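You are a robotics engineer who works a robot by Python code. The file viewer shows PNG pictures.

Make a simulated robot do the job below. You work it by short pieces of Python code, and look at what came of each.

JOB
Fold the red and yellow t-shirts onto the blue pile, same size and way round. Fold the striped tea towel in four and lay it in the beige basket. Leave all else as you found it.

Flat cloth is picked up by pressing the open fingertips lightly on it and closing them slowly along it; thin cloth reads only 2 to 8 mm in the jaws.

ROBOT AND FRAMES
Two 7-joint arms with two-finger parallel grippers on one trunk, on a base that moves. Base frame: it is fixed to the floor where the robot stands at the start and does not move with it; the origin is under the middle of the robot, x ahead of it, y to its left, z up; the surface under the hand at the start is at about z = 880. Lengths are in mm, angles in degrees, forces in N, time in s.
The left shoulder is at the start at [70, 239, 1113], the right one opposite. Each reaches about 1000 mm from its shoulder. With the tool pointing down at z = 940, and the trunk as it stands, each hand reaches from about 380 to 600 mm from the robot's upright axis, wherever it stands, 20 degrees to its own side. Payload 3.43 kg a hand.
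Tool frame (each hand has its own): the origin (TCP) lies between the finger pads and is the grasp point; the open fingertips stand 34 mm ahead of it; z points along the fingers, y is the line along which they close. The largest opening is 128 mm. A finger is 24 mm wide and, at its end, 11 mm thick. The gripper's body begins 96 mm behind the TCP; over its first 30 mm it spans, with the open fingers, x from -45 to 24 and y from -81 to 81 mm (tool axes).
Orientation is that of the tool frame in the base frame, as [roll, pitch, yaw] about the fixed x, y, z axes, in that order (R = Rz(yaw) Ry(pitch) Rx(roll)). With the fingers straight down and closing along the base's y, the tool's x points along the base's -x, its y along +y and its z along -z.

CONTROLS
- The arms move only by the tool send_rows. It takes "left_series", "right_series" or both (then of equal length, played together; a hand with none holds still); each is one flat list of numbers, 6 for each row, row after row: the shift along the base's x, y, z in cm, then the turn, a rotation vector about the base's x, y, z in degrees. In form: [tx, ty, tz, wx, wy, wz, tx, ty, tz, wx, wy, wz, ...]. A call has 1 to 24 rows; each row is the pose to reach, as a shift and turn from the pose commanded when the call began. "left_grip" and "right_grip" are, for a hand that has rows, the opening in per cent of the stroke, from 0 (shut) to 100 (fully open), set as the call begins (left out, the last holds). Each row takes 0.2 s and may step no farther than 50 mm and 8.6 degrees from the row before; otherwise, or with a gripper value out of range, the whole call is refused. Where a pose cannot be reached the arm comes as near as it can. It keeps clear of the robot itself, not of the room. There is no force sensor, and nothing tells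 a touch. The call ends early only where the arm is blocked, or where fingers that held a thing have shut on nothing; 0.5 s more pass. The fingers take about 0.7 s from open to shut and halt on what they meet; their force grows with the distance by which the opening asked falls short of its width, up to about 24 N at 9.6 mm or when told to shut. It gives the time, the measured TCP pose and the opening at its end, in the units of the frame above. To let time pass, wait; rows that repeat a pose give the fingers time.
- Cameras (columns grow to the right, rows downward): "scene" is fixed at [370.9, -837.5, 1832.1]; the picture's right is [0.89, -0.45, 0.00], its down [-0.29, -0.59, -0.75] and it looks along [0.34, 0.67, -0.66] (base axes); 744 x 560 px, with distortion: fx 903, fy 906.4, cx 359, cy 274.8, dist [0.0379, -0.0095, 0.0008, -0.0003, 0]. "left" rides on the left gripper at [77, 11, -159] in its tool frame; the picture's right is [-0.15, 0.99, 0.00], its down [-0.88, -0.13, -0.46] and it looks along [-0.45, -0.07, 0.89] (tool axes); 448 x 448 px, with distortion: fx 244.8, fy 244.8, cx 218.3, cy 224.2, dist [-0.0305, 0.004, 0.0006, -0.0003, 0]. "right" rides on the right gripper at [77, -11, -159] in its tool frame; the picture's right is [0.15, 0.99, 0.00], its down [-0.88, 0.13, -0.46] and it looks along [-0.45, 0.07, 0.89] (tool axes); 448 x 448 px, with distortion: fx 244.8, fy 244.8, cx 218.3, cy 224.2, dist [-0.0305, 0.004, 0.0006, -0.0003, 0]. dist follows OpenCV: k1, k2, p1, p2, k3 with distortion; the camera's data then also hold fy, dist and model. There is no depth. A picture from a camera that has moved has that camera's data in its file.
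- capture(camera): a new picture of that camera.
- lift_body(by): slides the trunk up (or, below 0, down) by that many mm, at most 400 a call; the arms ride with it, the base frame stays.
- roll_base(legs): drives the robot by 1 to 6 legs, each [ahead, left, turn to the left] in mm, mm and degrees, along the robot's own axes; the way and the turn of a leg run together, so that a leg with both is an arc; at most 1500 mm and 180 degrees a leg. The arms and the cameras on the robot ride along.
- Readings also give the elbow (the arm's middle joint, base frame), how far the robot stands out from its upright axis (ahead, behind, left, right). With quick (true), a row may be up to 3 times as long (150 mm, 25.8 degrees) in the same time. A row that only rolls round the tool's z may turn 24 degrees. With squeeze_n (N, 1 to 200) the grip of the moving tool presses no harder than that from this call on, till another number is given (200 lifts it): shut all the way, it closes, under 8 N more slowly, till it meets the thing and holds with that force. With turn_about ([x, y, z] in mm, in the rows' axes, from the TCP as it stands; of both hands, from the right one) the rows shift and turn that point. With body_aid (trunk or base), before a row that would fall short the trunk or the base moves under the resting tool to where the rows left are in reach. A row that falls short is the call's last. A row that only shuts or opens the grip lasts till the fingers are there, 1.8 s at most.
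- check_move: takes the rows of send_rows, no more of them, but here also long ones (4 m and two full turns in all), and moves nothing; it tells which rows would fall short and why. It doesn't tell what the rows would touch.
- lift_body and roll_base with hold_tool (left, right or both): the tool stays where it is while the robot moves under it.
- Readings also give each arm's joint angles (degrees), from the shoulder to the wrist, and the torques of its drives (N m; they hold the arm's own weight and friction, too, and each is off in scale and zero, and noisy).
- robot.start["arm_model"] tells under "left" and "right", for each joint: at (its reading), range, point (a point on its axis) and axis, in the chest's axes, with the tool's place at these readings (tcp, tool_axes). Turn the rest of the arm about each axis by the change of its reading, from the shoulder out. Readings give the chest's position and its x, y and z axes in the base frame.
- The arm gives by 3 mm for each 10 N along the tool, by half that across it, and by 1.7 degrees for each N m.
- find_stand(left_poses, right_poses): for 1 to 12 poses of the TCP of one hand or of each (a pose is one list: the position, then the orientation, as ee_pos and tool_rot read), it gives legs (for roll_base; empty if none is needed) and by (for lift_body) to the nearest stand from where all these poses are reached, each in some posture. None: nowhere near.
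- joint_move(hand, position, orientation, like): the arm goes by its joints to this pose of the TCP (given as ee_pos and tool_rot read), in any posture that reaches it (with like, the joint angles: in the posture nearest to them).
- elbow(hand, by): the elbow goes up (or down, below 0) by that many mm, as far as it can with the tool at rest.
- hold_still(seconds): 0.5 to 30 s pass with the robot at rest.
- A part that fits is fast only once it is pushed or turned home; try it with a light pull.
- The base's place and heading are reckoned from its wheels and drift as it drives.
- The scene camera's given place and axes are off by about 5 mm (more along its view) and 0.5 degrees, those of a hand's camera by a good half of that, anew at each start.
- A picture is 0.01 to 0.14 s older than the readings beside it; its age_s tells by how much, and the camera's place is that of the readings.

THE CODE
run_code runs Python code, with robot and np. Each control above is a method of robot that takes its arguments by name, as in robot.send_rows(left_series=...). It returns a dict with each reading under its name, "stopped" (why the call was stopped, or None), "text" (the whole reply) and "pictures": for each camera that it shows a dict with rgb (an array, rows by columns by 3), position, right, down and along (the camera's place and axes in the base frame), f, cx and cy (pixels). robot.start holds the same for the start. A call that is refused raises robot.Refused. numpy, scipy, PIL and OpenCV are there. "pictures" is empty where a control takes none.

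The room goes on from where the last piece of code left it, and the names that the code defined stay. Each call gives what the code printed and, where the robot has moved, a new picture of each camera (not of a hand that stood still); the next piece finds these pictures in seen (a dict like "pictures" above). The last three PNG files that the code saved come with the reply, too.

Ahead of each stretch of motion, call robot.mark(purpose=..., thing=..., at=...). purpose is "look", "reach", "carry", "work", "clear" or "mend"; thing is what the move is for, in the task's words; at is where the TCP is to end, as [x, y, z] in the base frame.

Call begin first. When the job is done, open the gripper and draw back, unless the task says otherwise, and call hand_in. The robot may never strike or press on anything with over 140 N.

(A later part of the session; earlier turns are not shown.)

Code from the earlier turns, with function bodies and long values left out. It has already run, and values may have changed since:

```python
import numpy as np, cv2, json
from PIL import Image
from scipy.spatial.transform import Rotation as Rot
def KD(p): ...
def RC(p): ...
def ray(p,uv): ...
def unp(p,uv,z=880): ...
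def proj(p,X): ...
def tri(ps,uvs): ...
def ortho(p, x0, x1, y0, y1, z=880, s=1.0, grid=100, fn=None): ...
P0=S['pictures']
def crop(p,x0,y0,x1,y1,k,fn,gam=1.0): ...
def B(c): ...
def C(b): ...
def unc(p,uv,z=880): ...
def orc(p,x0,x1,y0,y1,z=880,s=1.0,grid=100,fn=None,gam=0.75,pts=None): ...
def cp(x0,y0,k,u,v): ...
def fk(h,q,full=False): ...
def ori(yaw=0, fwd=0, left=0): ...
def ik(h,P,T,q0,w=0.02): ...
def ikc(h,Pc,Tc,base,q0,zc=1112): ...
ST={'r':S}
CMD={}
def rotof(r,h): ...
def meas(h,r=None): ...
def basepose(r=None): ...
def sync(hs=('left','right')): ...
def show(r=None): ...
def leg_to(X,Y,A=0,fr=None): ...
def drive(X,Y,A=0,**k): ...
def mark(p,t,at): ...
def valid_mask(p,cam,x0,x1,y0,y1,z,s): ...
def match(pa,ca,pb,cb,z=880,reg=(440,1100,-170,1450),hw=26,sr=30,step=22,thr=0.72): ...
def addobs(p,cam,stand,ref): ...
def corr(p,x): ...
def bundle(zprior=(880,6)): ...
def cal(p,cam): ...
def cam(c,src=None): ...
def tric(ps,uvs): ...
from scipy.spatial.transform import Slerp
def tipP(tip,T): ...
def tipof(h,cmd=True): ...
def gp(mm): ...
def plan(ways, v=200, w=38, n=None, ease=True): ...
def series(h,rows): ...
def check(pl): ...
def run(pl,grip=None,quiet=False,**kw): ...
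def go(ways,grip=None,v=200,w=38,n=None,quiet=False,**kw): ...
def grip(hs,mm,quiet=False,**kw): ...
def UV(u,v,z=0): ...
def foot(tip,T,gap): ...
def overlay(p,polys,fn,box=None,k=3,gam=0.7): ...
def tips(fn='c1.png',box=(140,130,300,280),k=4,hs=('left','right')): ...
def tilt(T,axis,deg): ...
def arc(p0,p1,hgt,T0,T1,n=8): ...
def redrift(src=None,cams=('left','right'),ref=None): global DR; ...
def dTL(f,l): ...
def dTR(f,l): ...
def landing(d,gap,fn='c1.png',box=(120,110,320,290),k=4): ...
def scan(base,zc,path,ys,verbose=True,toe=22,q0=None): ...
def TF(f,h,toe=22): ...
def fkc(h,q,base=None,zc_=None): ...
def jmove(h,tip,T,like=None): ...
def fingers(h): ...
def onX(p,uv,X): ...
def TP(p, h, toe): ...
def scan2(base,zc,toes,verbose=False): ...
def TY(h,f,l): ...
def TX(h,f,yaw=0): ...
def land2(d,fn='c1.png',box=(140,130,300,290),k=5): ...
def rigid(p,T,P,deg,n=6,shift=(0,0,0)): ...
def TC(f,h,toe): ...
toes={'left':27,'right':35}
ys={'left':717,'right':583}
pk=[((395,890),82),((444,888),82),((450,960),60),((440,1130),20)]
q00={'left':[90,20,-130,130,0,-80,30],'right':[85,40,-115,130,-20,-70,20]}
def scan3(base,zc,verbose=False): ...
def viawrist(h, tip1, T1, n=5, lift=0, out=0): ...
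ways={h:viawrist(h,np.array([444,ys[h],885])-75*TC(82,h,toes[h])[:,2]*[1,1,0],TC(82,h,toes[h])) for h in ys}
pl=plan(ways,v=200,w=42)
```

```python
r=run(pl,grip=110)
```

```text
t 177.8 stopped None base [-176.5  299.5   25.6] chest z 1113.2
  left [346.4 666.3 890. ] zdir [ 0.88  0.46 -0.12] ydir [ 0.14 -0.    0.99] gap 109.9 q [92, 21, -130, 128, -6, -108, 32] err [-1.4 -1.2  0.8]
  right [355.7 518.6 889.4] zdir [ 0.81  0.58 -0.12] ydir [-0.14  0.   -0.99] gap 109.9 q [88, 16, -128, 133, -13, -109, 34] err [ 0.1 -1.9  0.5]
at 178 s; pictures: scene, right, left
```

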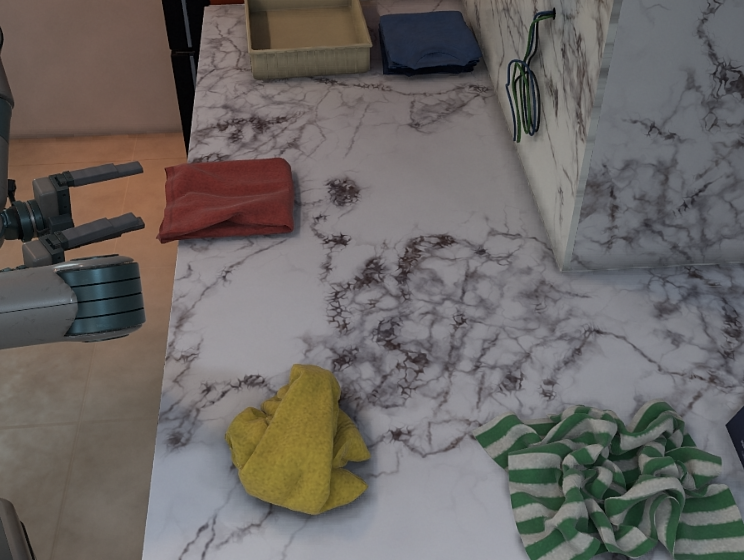

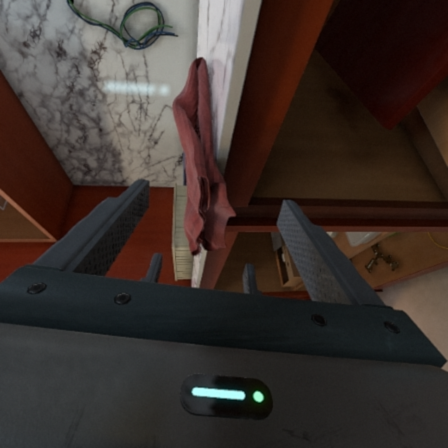

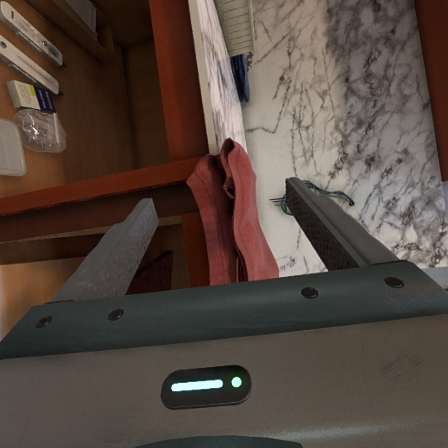

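```python
overlay(cam('scene'),fingers('left')+fingers('right')+[[[450,300,880],[450,1000,880]]],'c1.png',(60,110,310,310),5)
edge=[[[450,y,880]] for y in range(400,901,25)]
Image.fromarray(np.hstack([overlay(cam('left'),edge,None,(130,0,330,290),4,.55),overlay(cam('right'),edge,None,(130,0,330,290),4,.55)])).save('c2.png')
```

```text
at 178 s; pictures: c1.png, c2.png
```

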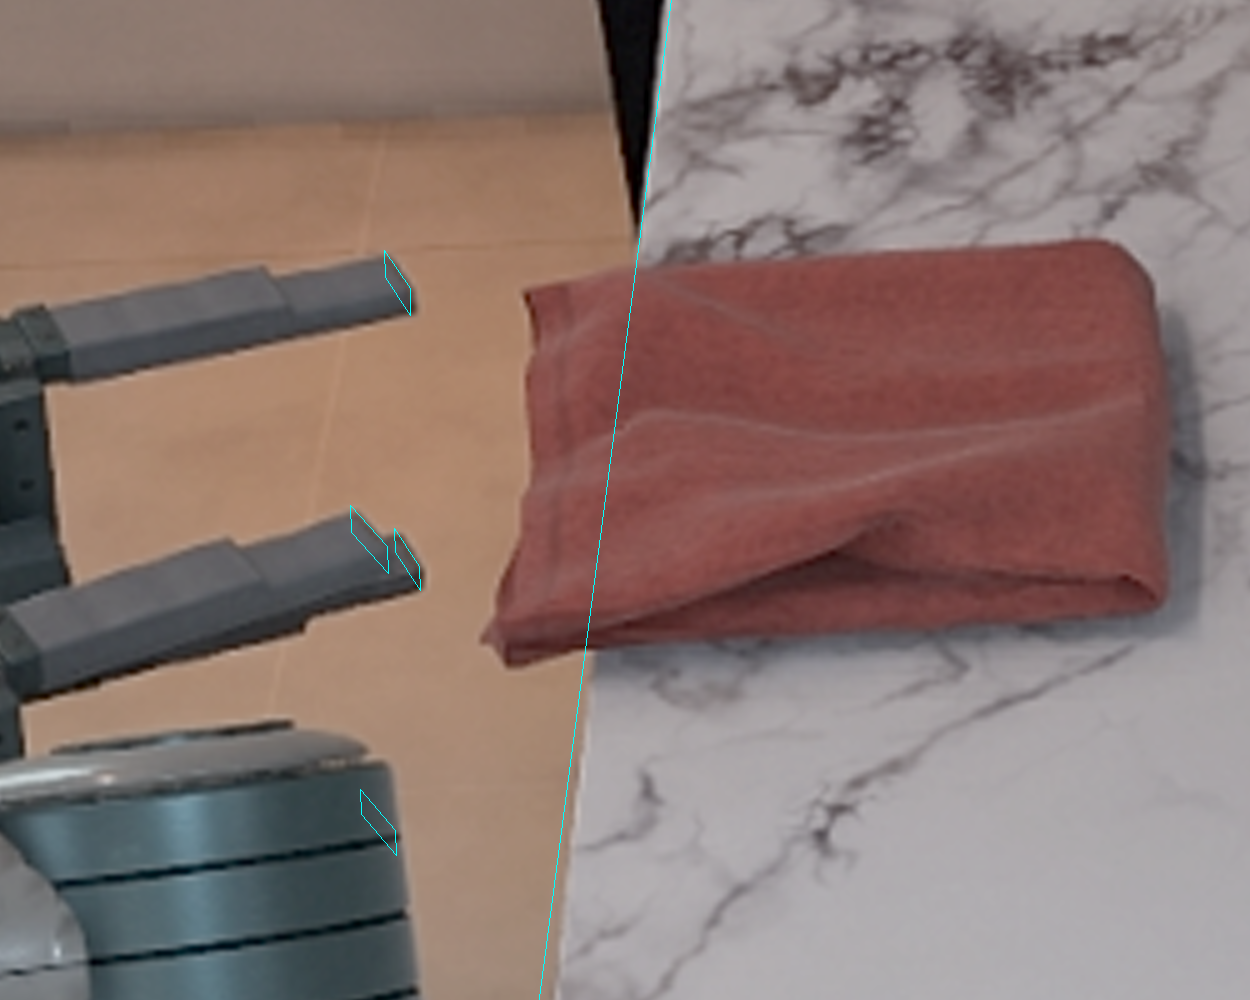

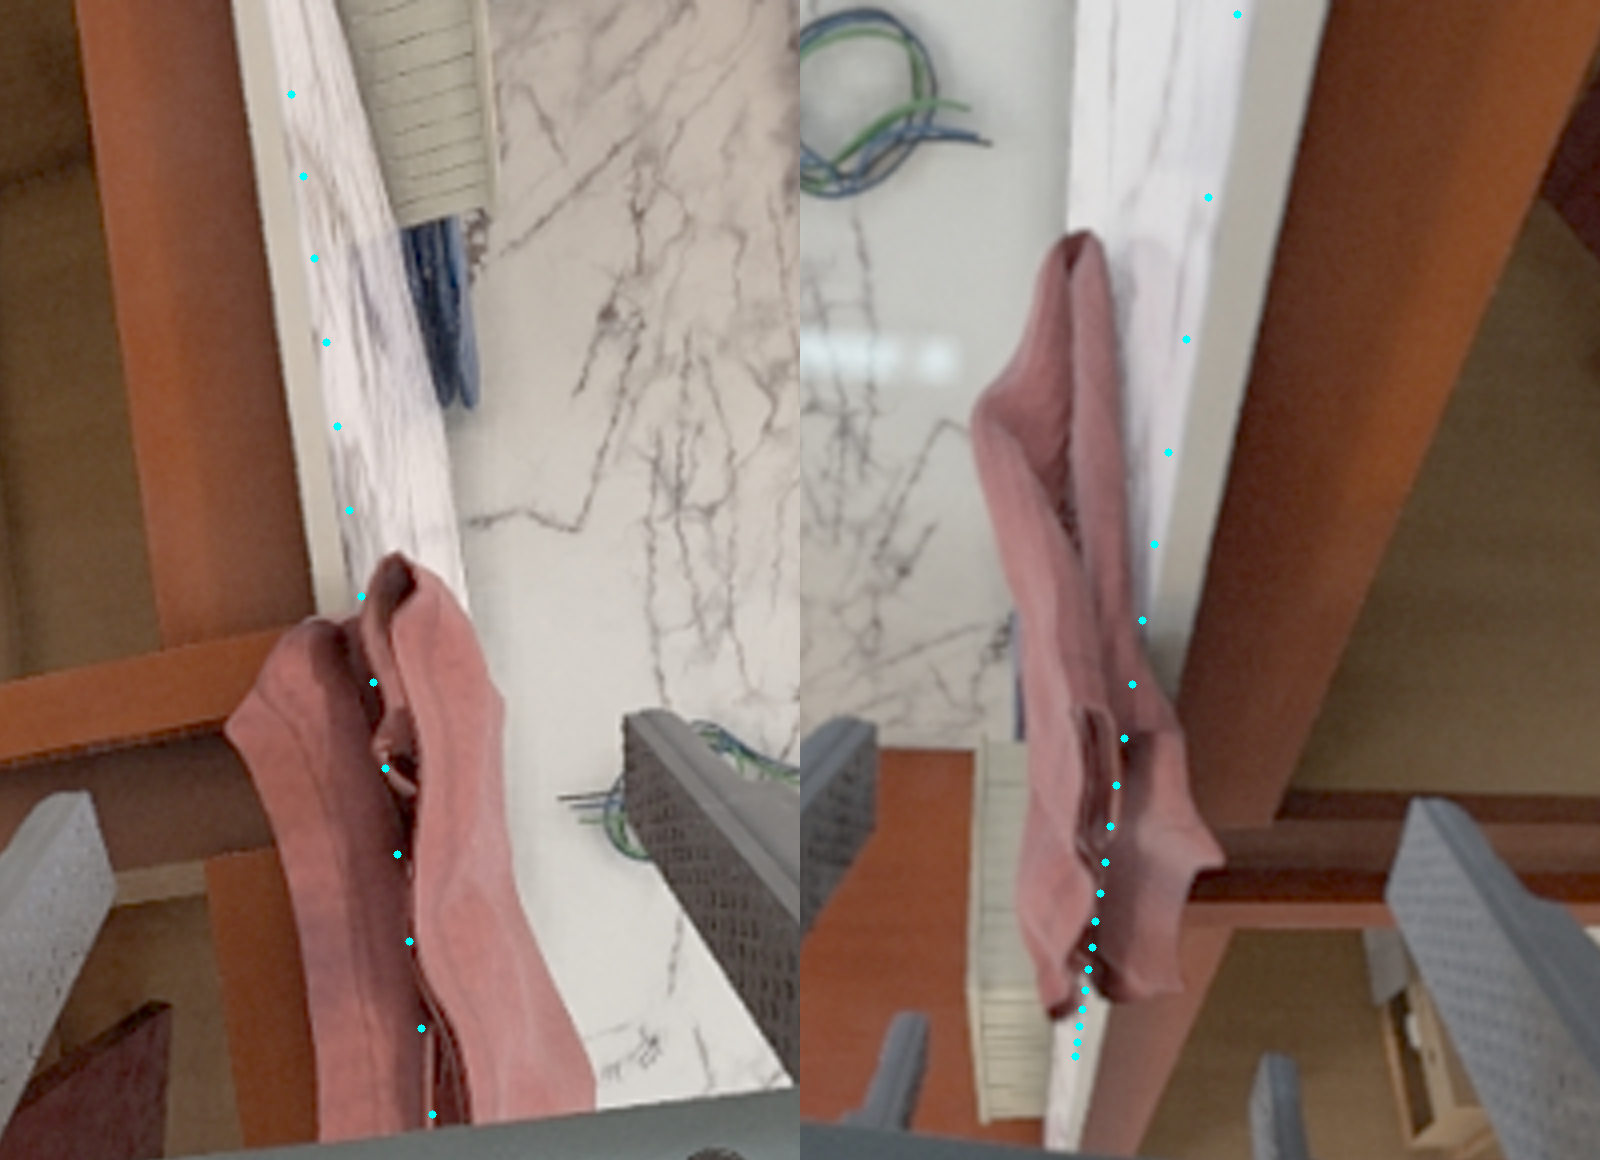

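```python
ys={'left':719,'right':586}
r=go({h:[([443 if h=='left' else 441,ys[h],886],TC(82,h,toes[h]))] for h in ys},v=80)
r=grip(['left','right'],0,squeeze_n=20)
```

```text
t 179.3 stopped None base [-176.5  299.5   25.6] chest z 1113.0
  left [411.6 702.4 890.5] zdir [ 0.88  0.46 -0.12] ydir [ 0.14 -0.    0.99] gap 109.9 q [89, 26, -122, 117, -7, -94, 25] err [-1.4 -1.2  0.3]
  right [413.4 565.  890.1] zdir [ 0.81  0.58 -0.12] ydir [-0.14  0.   -0.99] gap 109.9 q [85, 19, -119, 122, -12, -95, 29] err [ 0.  -1.5  0.2]
t 182.9 stopped None base [-176.5  299.5   25.6] chest z 1113.0
  left [411.4 702.4 890.9] zdir [ 0.88  0.46 -0.12] ydir [0.13 0.   0.99] gap 7.6 q [89, 26, -122, 117, -8, -94, 25] err [-1.6 -1.2  0.7]
  right [413.5 565.1 890.7] zdir [ 0.81  0.58 -0.11] ydir [-0.14 -0.   -0.99] gap 7.3 q [85, 19, -119, 122, -12, -95, 28] err [ 0.1 -1.4  0.8]
at 183 s; pictures: scene, right, left
```

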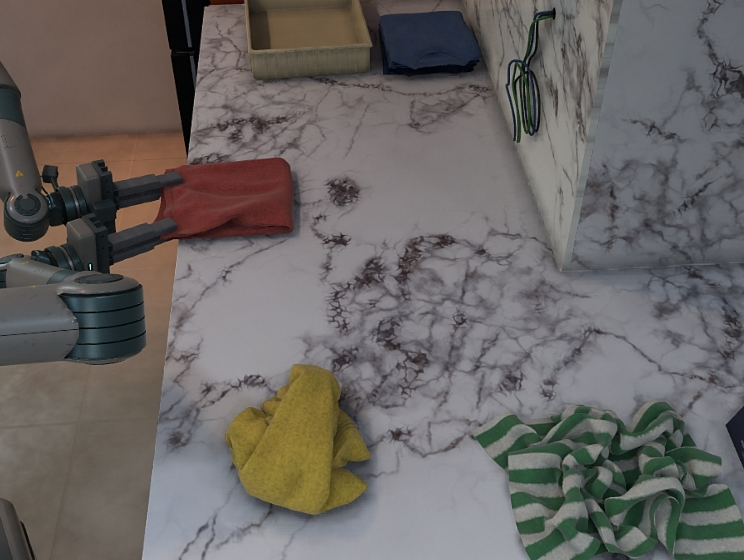

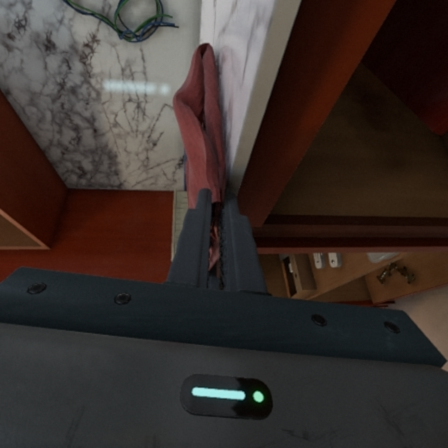

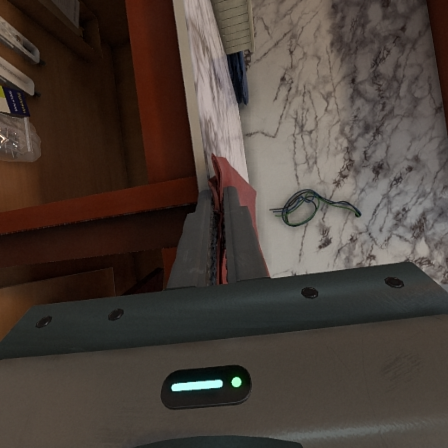

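```python
tips(box=(150,60,290,290),k=5)
crop(seen['scene'],110,130,310,270,7,'c2.png',0.55)
```

```text
at 183 s; pictures: c1.png, c2.png
```

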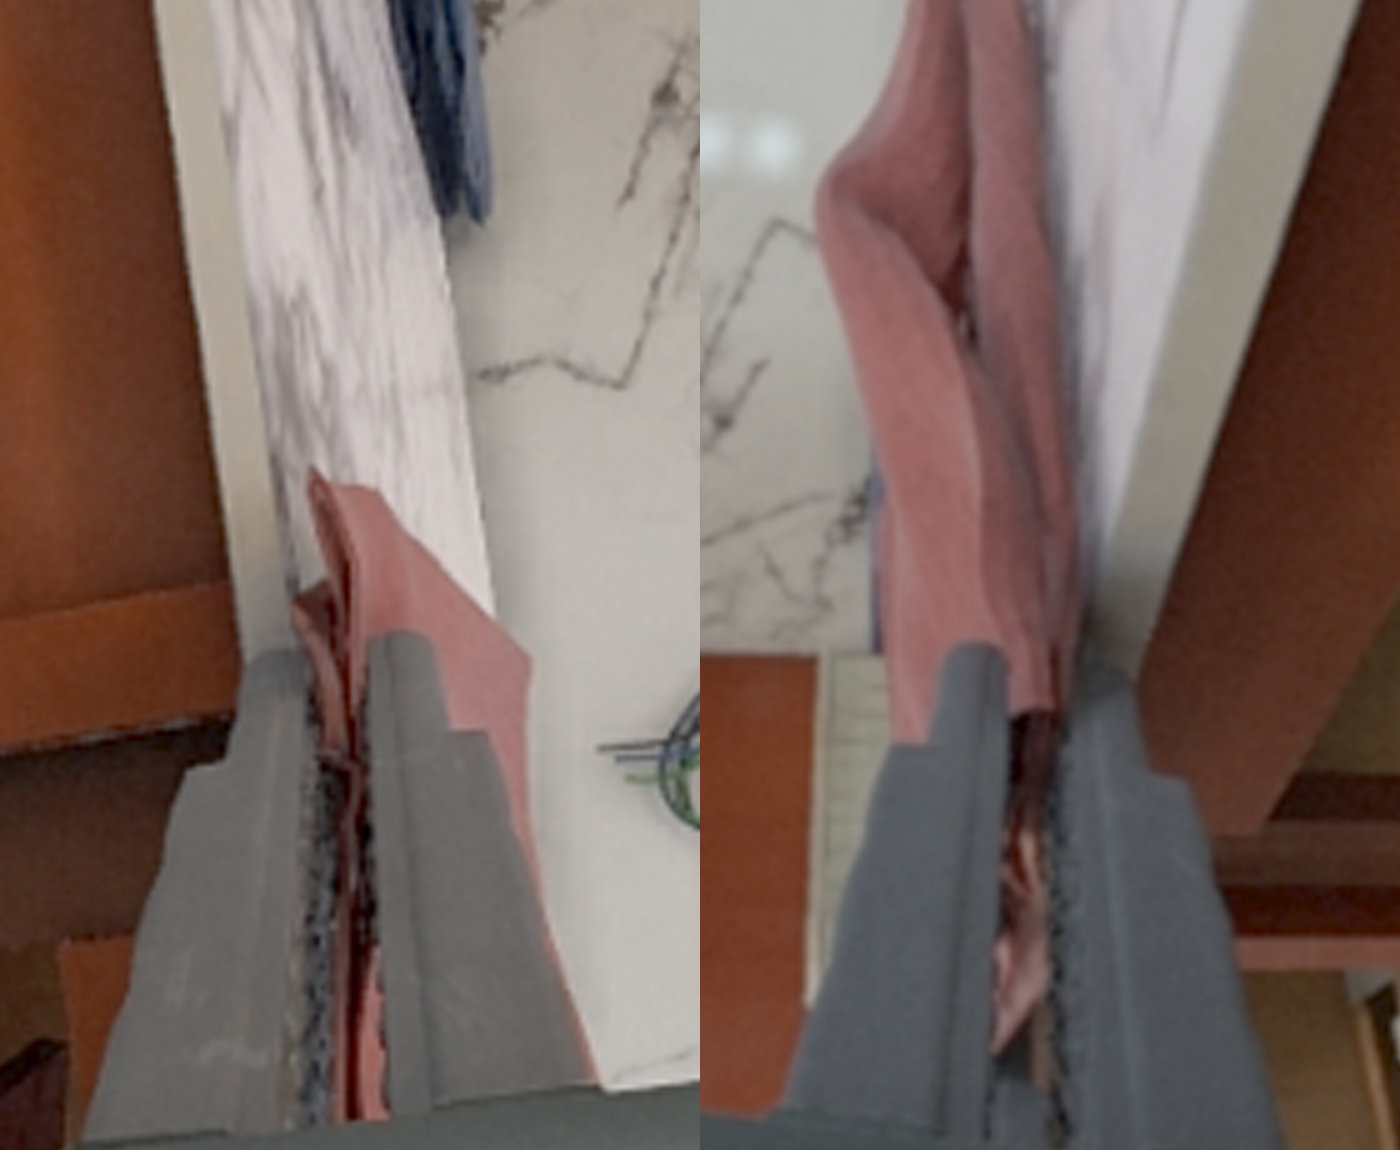

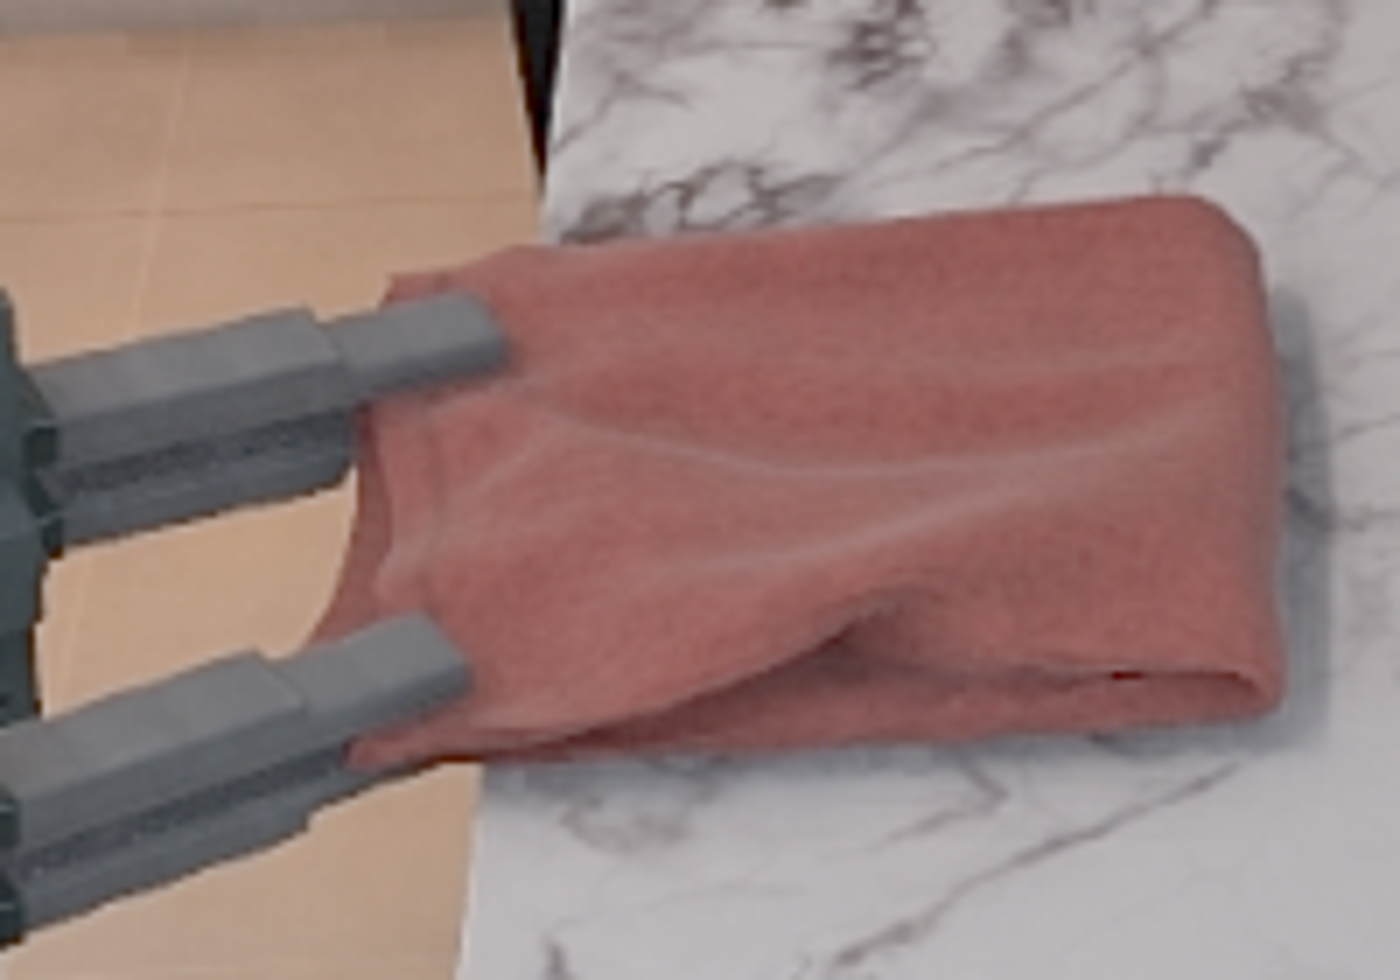

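```python
HS={'left':66.5,'right':-66.5}; DX={'left':1,'right':-1}
def pair(G,psi,f):
    Rz_=Rot.from_euler('z',psi,degrees=True).as_matrix()
    return {h:(np.array(G,float)+Rz_@np.array([0,HS[h],0.]),Rz_@TC(f,h,toes[h])) for h in HS}
def pairs(lst): 
    ps=[pair(*a) for a in lst]; return {h:[p[h] for p in ps] for h in HS}
mark('carry','red t-shirt',(957,1060,960))
pl=plan(pairs([((450,652.5,915),0,75),((470,652.5,990),0,55),((472,652.5,1065),0,34),((460,652.5,1110),0,20)]),v=140,w=36)
r=check(pl)
if 'every row' in r['text']:
    r=run(pl,squeeze_n=200)
    r=robot.lift_body(by=85); ST['r']=r; sync(); show()
```

```text
every row is in reach
t 186.3 stopped None base [-176.5  299.5   25.6] chest z 1113.4
  left [ 448.3  702.9 1138.8] zdir [ 0.31  0.46 -0.84] ydir [ 0.94 -0.    0.34] gap 7.2 q [121, 14, -105, 80, 87, -91, -49] err [-1.3 -0.7  0.3]
  right [ 450.3  564.6 1136.4] zdir [ 0.28  0.58 -0.77] ydir [-0.94  0.   -0.34] gap 7.2 q [111, 30, -87, 101, 87, -67, 5] err [-0.1 -1.9  0.2]
t 188.1 stopped None base [-176.5  299.5   25.6] chest z 1198.5
  left [ 449.2  703.3 1222.5] zdir [ 0.31  0.46 -0.84] ydir [0.94 0.   0.34] gap 7.2 q [122, 14, -106, 80, 88, -90, -49] err [0. 0. 0.]
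  right [ 451.   564.8 1219.9] zdir [ 0.28  0.58 -0.77] ydir [-0.94  0.   -0.34] gap 7.2 q [111, 30, -88, 101, 87, -66, 5] err [0. 0. 0.]
at 188 s; pictures: scene, right, left
```

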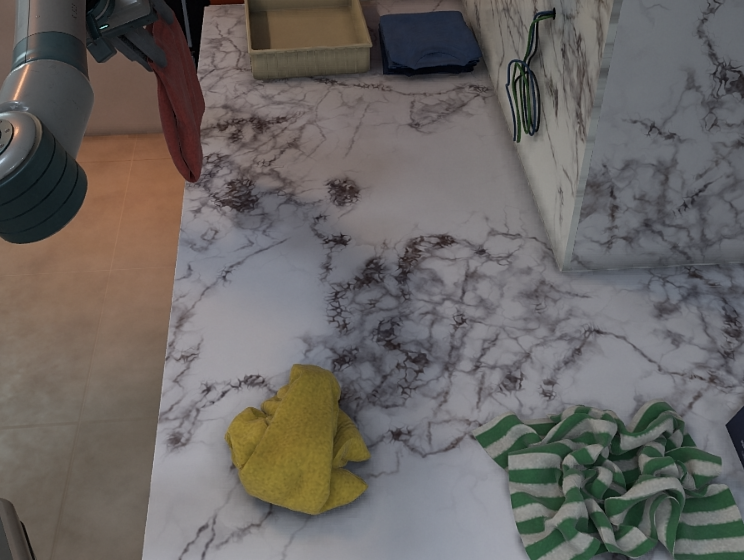

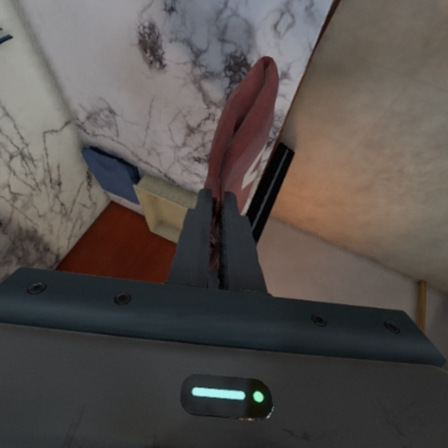

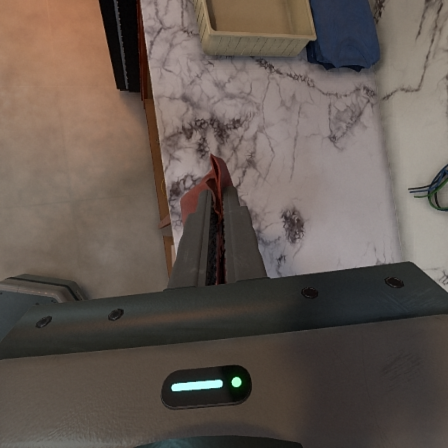

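```python
redrift()
print(tric([cam('right'),cam('scene')],[(268,57),(191,182)]),tipof('right'))
layp=[((860,1020,1195),-26,20),((900,1120,1195),-58,5),((957,1245,1170),-90,-12),((957,1240,1105),-90,-18),((957,1170,1005),-90,-32),((957,1085,935),-90,-44),((957,1055,965),-90,-44)]
def scan4(base,zc,verbose=False):
    worst=0
    W=pairs(layp)
    for h in HS:
        q=ST['r'][h+'_joint angles']
        for p,T in W[h]:
            q,e,a=ikc(h,tipP(p,T),T,base,q,zc); worst=max(worst,e+5*a)
            if verbose: print(h,p.round(0),q.round(0),round(e,1),round(a,1),fkc(h,q,base,zc)[2][3].round(0))
    return round(float(worst),1)
for by in(930,960,990): print(by,[scan4((150,by,hd),1198) for hd in(-8,-3,2)])
scan4((150,965,-2),1198,True)
```

```text
n 730 extra drift [ 2.14 -5.02 -0.06] median [ 3.9 -5.7]
DR [  0.88 -15.24  -1.09]
(array([487.4, 560.5, 997. ]), [array([ 0.4, -0.1]), array([ 0.3, -0.1])]) [ 460.52279933  584.42599477 1193.83023195]
930 [96.2, 54.5, 14.0]
960 [66.0, 24.6, 0.0]
990 [36.2, 0.0, 8.0]
left [ 889. 1080. 1195.] [ 122.   18. -106.   85.   88.  -91.  -47.] 0.0 0.0 [ 589. 1296. 1414.]
left [ 956. 1155. 1195.] [ 118.   24. -105.   71.   90.  -86. -100.] 0.0 0.0 [ 594. 1333. 1385.]
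left [1024. 1245. 1170.] [ 114.   26. -107.   58.   87.  -80. -150.] 0.0 0.0 [ 603. 1346. 1353.]
left [1024. 1240. 1105.] [ 111.   25. -111.   64.   81.  -77. -144.] 0.0 0.0 [ 613. 1343. 1330.]
left [1024. 1170. 1005.] [ 103.   13. -118.   62.   72.  -80. -133.] 0.0 0.0 [ 647. 1254. 1282.]
left [1024. 1085.  935.] [  93.   -5. -123.   44.   68.  -84. -135.] 0.0 0.0 [ 651. 1124. 1206.]
left [1024. 1055.  965.] [  94.   -9. -122.   38.   70.  -86. -138.] 0.0 0.0 [ 645. 1095. 1214.]
right [ 831.  960. 1195.] [111.  27. -88. 101.  87. -66.   7.] 0.0 0.0 [ 574.  544. 1345.]
right [ 844. 1085. 1195.] [114.   6. -90.  85.  85. -73.  47.] 0.0 0.0 [ 603.  698. 1376.]
right [ 890. 1245. 1170.] [110. -20. -90.  50.  79. -74.  76.] 6.8 1.0 [ 585.  889. 1334.]
right [ 890. 1240. 1105.] [104. -16. -92.  59.  74. -67.  85.] 0.0 0.0 [ 608.  859. 1298.]
right [ 890. 1170. 1005.] [ 91.   2. -93.  83.  56. -56. 102.] 0.0 0.0 [ 642.  728. 1206.]
right [ 890. 1085.  935.] [ 78.  17. -90.  94.  42. -44. 106.] 0.0 0.0 [ 619.  615. 1116.]
right [ 890. 1055.  965.] [ 81.  21. -90.  98.  47. -44. 105.] 0.0 0.0 [ 615.  586. 1139.]
at 188 s; pictures: none, as the robot has not moved
```

```python
r=drive(145,978,0)
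```

```text
t 194.9 stopped None base [157.7 952.5  -2.2] chest z 1198.5
  left [ 900.2 1018.4 1223.1] zdir [ 0.48  0.26 -0.84] ydir [ 0.83 -0.43  0.34] gap 7.2 q [122, 14, -106, 80, 88, -90, -49] err [0. 0. 0.]
  right [ 837.2  895.2 1220.4] zdir [ 0.51  0.38 -0.77] ydir [-0.83  0.44 -0.34] gap 7.2 q [111, 30, -88, 101, 88, -66, 5] err [0. 0. 0.]
at 195 s; pictures: scene, right, left
```

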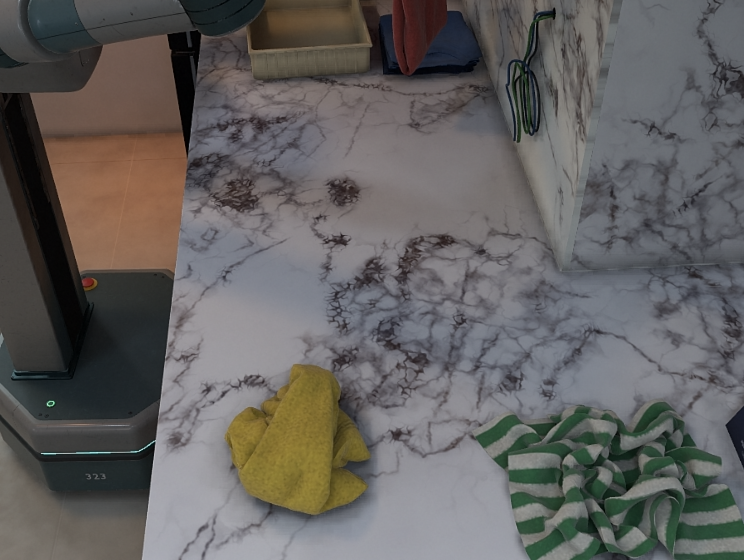

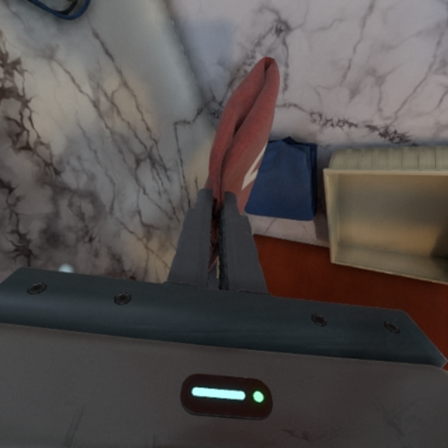

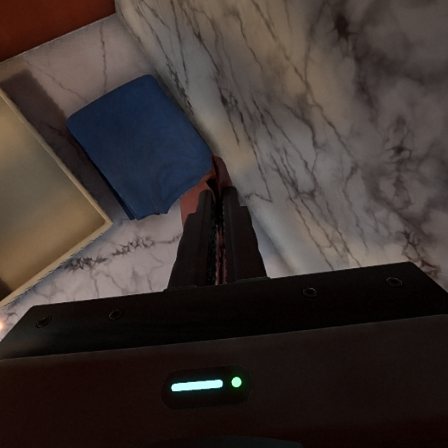

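```python
redrift()
a=orc(cam('left'),780,1100,980,1360,z=907,s=1.9,gam=0.5);b=orc(cal(P0['scene'],'scene'),780,1100,980,1360,z=907,s=1.9,gam=0.5)
Image.fromarray(np.hstack([a,b])).save('o1.png')
print(tipof('left'),tipof('right'))
```

```text
n 114 extra drift [-4.51  4.77 -0.3 ] median [-3.1  4.3]
DR [ -3.63 -10.47  -1.39]
[ 916.52712947 1027.33708337 1194.66015732] [ 854.67994917  908.22009809 1194.28057738]
at 195 s; pictures: o1.png
```

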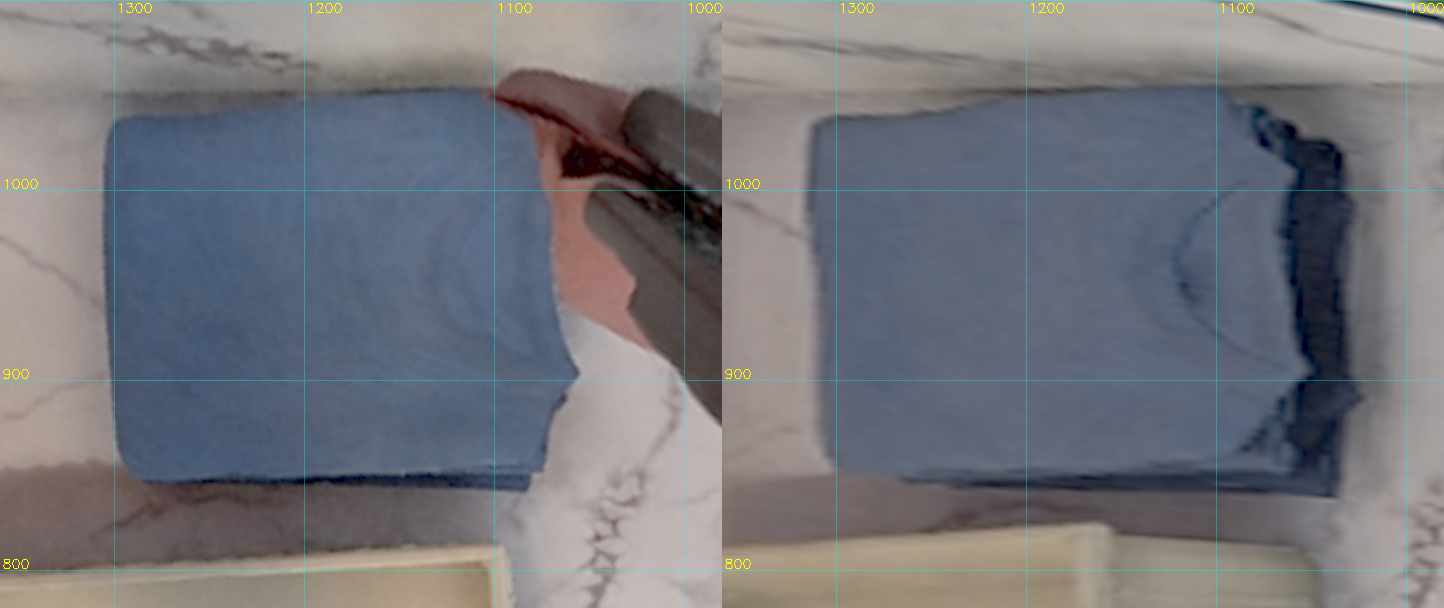

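```python
def cx(y): return 954-(y-1090)*0.05
def layway(ztop,y0=1268,y1=1100,f0=-20,f1=-45,L=203):
    return [((cx(y0),y0,ztop+L+25),-87,f0+4),((cx(y0),y0,ztop+L-12),-87,f0),((cx(1215),1212,ztop+L*0.70),-87,-28),((cx(1160),1150,ztop+L*0.42),-87,-37),((cx(y1),y1,ztop+30),-87,f1)]
layp=[((915,1110,1195),-56,3)]+layway(908)+[((954,1068,972),-87,-45)]
print(basepose(), scan4(basepose(),1198,True))
for b in((155,985,0),(155,1000,-2),(155,975,2),(155,1010,-4)): print(b,scan4(b,1198))
```

```text
left [ 970. 1147. 1195.] [ 118.   22. -106.   67.   90.  -88. -101.] 0.0 0.0 [ 607. 1306. 1385.]
left [1012. 1271. 1136.] [ 114.   30. -111.   67.   83.  -79. -143.] 0.0 0.0 [ 600. 1367. 1347.]
left [1012. 1271. 1099.] [ 112.   30. -113.   69.   80.  -78. -140.] 0.0 0.0 [ 607. 1362. 1334.]
left [1014. 1215. 1050.] [ 108.   21. -117.   69.   75.  -81. -133.] 0.0 0.0 [ 635. 1303. 1315.]
left [1017. 1153.  993.] [ 103.   10. -121.   62.   71.  -84. -129.] 0.0 0.0 [ 659. 1219. 1276.]
left [1020. 1103.  938.] [  95.   -2. -124.   49.   69.  -86. -131.] 0.0 0.0 [ 663. 1135. 1218.]
left [1020. 1071.  972.] [  96.   -5. -123.   44.   70.  -88. -134.] 0.0 0.0 [ 658. 1107. 1229.]
right [ 860. 1073. 1195.] [113.   7. -89.  83.  87. -72.  43.] 0.0 0.0 [ 612.  680. 1369.]
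right [ 879. 1265. 1136.] [107. -20. -90.  55.  77. -69.  80.] 6.0 0.8 [ 600.  874. 1313.]
right [ 879. 1265. 1099.] [103. -19. -92.  59.  73. -65.  85.] 0.0 0.0 [ 610.  864. 1289.]
right [ 881. 1209. 1050.] [ 97.  -6. -92.  77.  64. -58.  96.] 0.0 0.0 [ 642.  771. 1250.]
right [ 884. 1147.  993.] [ 88.   6. -92.  89.  53. -51. 103.] 0.0 0.0 [ 647.  680. 1185.]
right [ 887. 1097.  938.] [ 79.  15. -91.  93.  44. -41. 105.] 0.0 0.0 [ 630.  614. 1118.]
right [ 888. 1065.  972.] [ 82.  20. -90.  97.  49. -42. 103.] 0.0 0.0 [ 625.  583. 1144.]
[157.66020343 952.4646504   -2.2       ] 10.2
(155, 985, 0) 0.0
(155, 1000, -2) 0.0
(155, 975, 2) 0.0
(155, 1010, -4) 0.0
at 195 s; pictures: none, as the robot has not moved
```

```python
W=layway(908)
allw=pairs([((915,1110,1190),-56,3)]+W+[((954,1068,972),-87,-45)])
r=check({h:[(tipP(p,T),T) for p,T in allw[h]] for h in allw})
if 'every row' in r['text']:
    r=go(pairs([((915,1110,1190),-56,3),W[0]]),v=140,w=28)
```

```text
every row is in reach
t 199.2 stopped None base [157.6 952.6  -2.2] chest z 1199.4
  left [ 995.6 1261.6 1165.9] zdir [ 0.44  0.27 -0.86] ydir [ 0.05 -0.96 -0.27] gap 7.2 q [115, 32, -110, 69, 83, -80, -143] err [-0.9 -0.8  0.8]
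  right [ 858.6 1255.2 1163.3] zdir [ 0.56  0.25 -0.79] ydir [-0.05  0.96  0.27] gap 7.0 q [108, -22, -91, 53, 78, -69, 79] err [-1.  -0.6  0.5]
at 199 s; pictures: scene, right, left
```

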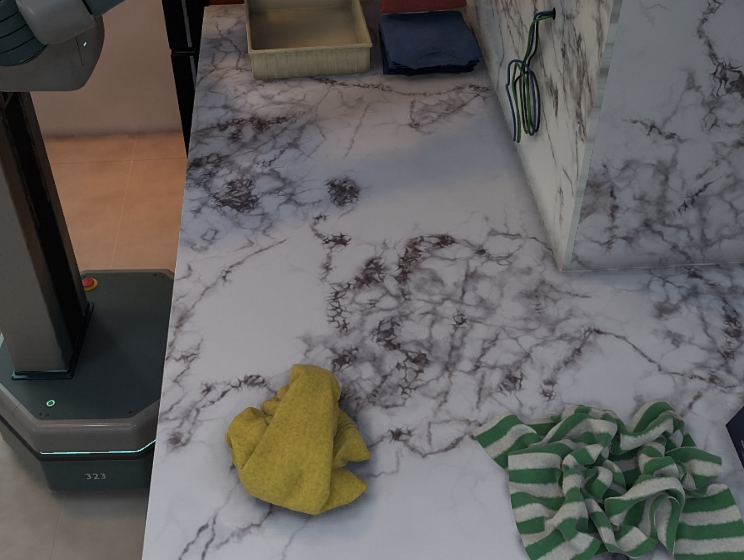

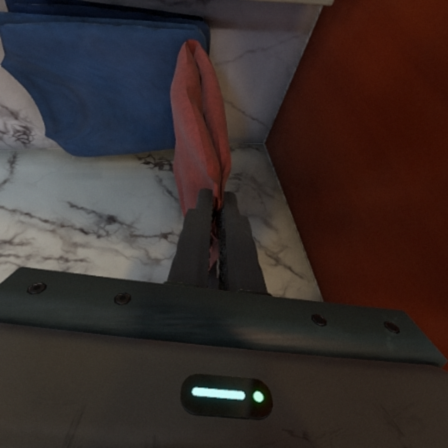

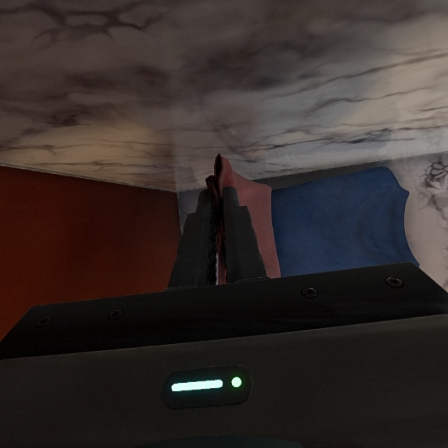

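```python
s_=cam('scene');r_=cam('right');l_=cam('left')
crop(seen['scene'],360,0,500,90,8,'c1.png',0.5)
Image.fromarray(np.hstack([overlay(l_,[],None,(150,120,448,290),3,.45),overlay(r_,[],None,(0,0,260,170),3,.45)])).save('c2.png')
print(tric([r_,s_],[(190,41),(384,13)]))
for z in(920,930,940): print(z,unc(r_,[(190,41)],z).round(0),unc(s_,[(384,13),(465,8)],z).round(0).tolist(),unc(l_,[(271,187)],z).round(0))
print('pile',unc(r_,[(208,28),(1,24)],905).round(0),unc(l_,[(388,168),(272,188)],905).round(0))
```

```text
(array([ 857.7, 1270.7,  926.7]), [array([0.2, 2.2]), array([-0.8,  0.5])])
920 [ 858. 1271.  920.] [[861.0, 1287.0, 920.0], [1047.0, 1298.0, 920.0]] [1043. 1257.  920.]
930 [ 854. 1270.  930.] [[859.0, 1266.0, 930.0], [1043.0, 1277.0, 930.0]] [1042. 1255.  930.]
940 [ 849. 1268.  940.] [[857.0, 1245.0, 940.0], [1039.0, 1256.0, 940.0]] [1040. 1254.  940.]
pile [[ 849. 1295.  905.]
 [ 862. 1073.  905.]] [[1051. 1084.  905.]
 [1043. 1257.  905.]]
at 199 s; pictures: c1.png, c2.png
```

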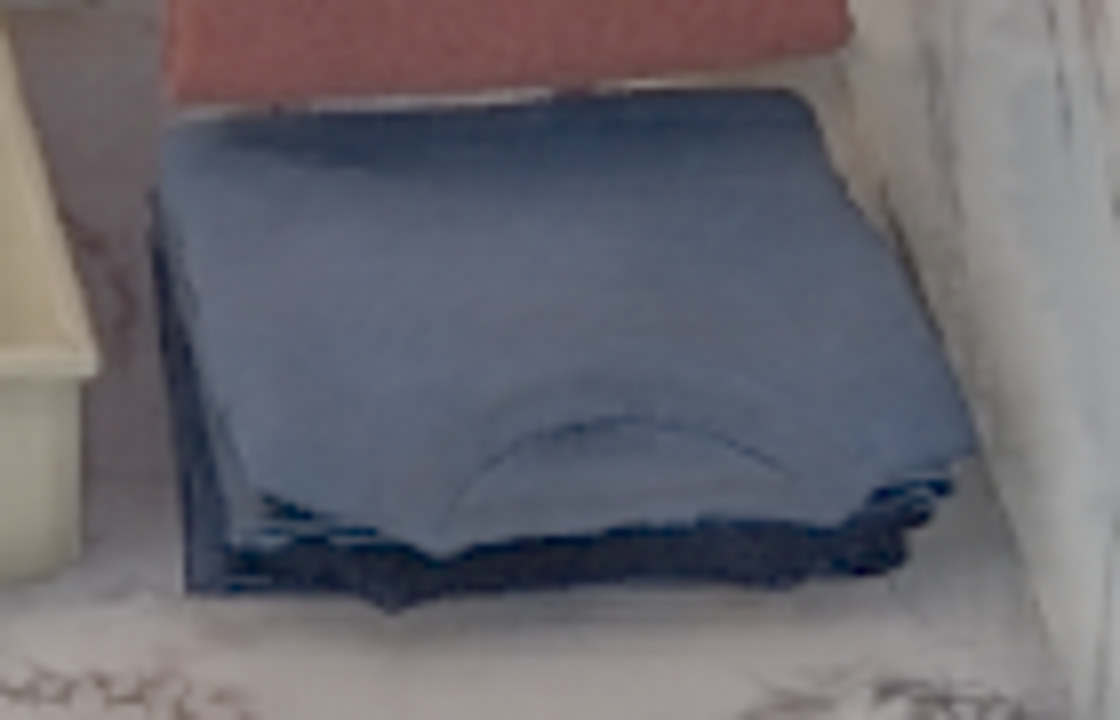

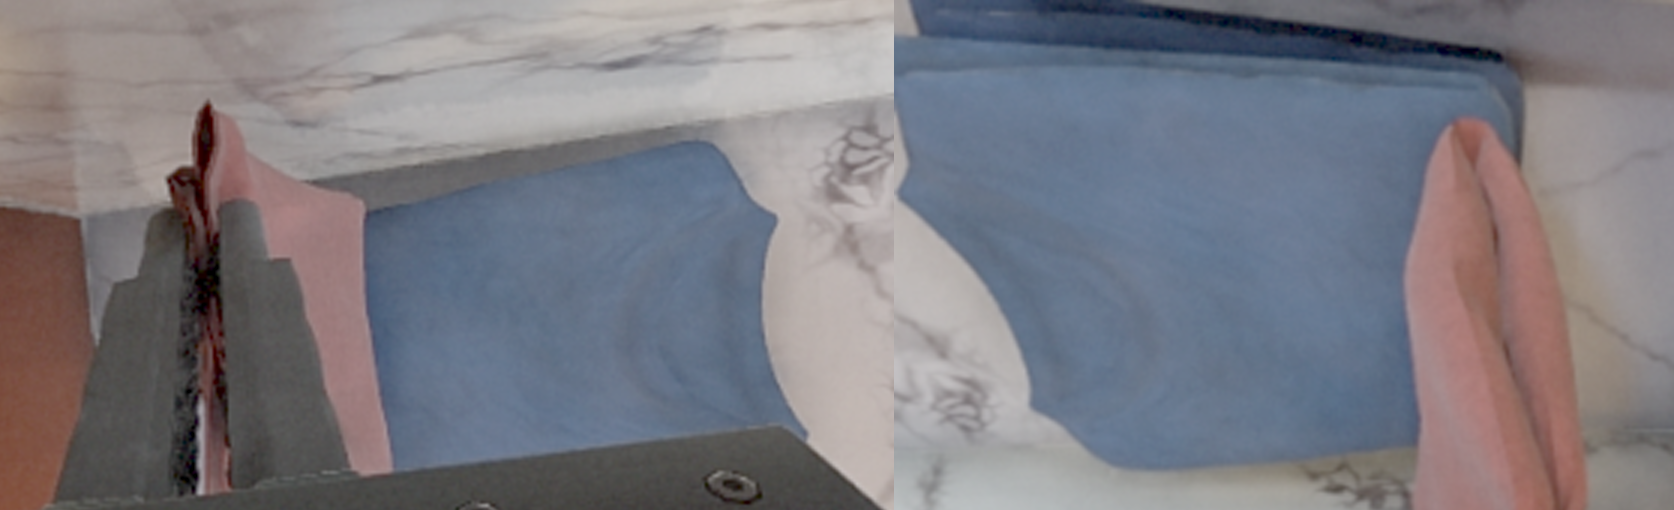

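```python
b=basepose(); r=drive(b[0]-5,b[1]+25,b[2])
G=(tipof('left')+tipof('right'))/2; print(G)
y0=G[1]
W=[((cx(y0)-3,y0,1108),-87,-19),((cx(1250)-3,1252,1066),-87,-25),((cx(1190)-3,1190,1022),-87,-32),((cx(1135)-3,1134,975),-87,-40),((cx(1098)-3,1096,940),-87,-45)]
pl=plan(pairs(W),v=110,w=25)
r=check(pl)
if 'every row' in r['text']: r=run(pl)
```

```text
t 203.0 stopped stopped in leg 1: the robot was blocked (the scanner: something stands in an arm's way); the commanded pose is now the measured one base [155.7 958.4  -2.4] chest z 1199.4
  left [ 994.1 1267.6 1165.5] zdir [ 0.44  0.27 -0.86] ydir [ 0.05 -0.96 -0.27] gap 7.2 q [115, 32, -110, 69, 83, -80, -142] err [0. 0. 0.]
  right [ 857.3 1261.2 1163.2] zdir [ 0.56  0.25 -0.79] ydir [-0.05  0.96  0.27] gap 7.0 q [108, -22, -91, 53, 78, -69, 79] err [0. 0. 0.]
[ 942.7454922  1273.25938149 1136.36305694]
every row is in reach
t 206.9 stopped None base [155.6 958.3  -2.4] chest z 1198.7
  left [1002.7 1076.3  961. ] zdir [ 0.42  0.66 -0.63] ydir [ 0.03 -0.7  -0.71] gap 7.0 q [95, -1, -123, 51, 67, -88, -130] err [-0.  -0.9 -0.4]
  right [ 865.6 1071.4  960.3] zdir [ 0.54  0.61 -0.58] ydir [-0.04  0.71  0.71] gap 7.0 q [82, 16, -94, 95, 43, -40, 109] err [-0.1 -0.4  0.6]
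at 207 s; pictures: scene, right, left
```

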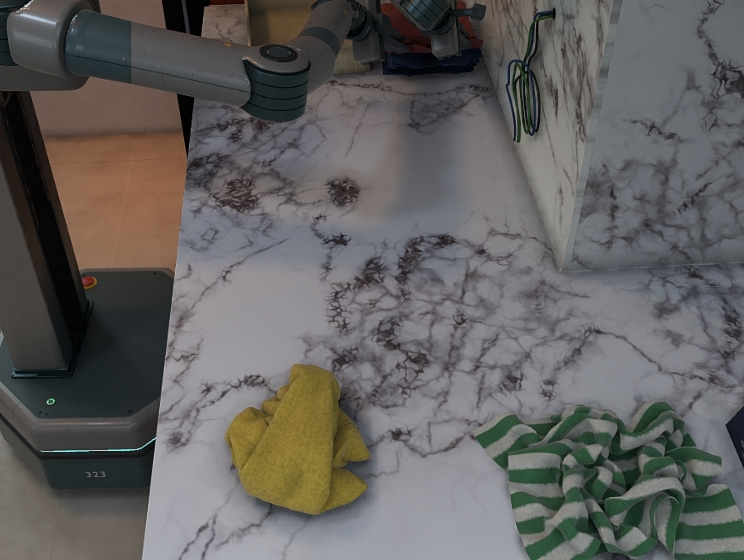

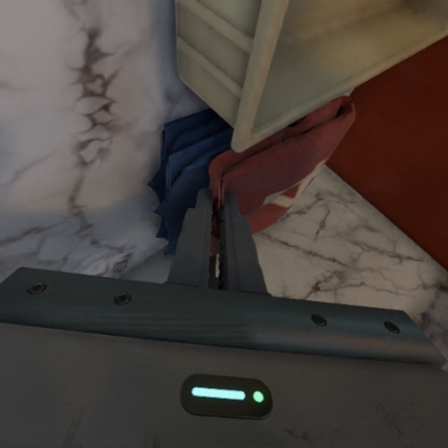

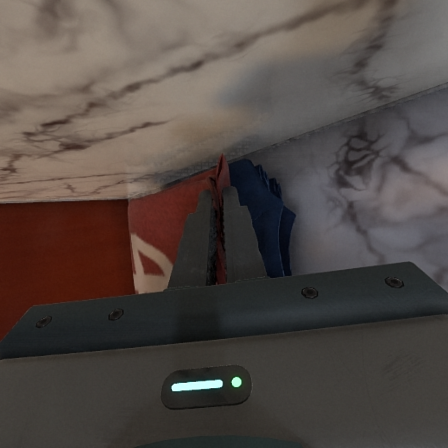

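```python
s_=cam('scene');r_=cam('right');l_=cam('left')
crop(seen['scene'],350,0,500,90,8,'c1.png',0.5)
Image.fromarray(np.hstack([overlay(l_,[],None,(110,130,320,300),4,.45),overlay(r_,[],None,(140,80,370,250),4,.45)])).save('c2.png')
for z in(915,925,935): print(z,unc(r_,[(350,97)],z).round(0),unc(l_,[(129,201)],z).round(0))
print(unc(l_,[(128,200)],880))
```

```text
915 [ 877. 1346.  915.] [1047. 1368.  915.]
925 [ 861. 1311.  925.] [1045. 1343.  925.]
935 [ 845. 1276.  935.] [1042. 1317.  935.]
[1059.1639851  1463.85343924  880.        ]
at 207 s; pictures: c1.png, c2.png
```

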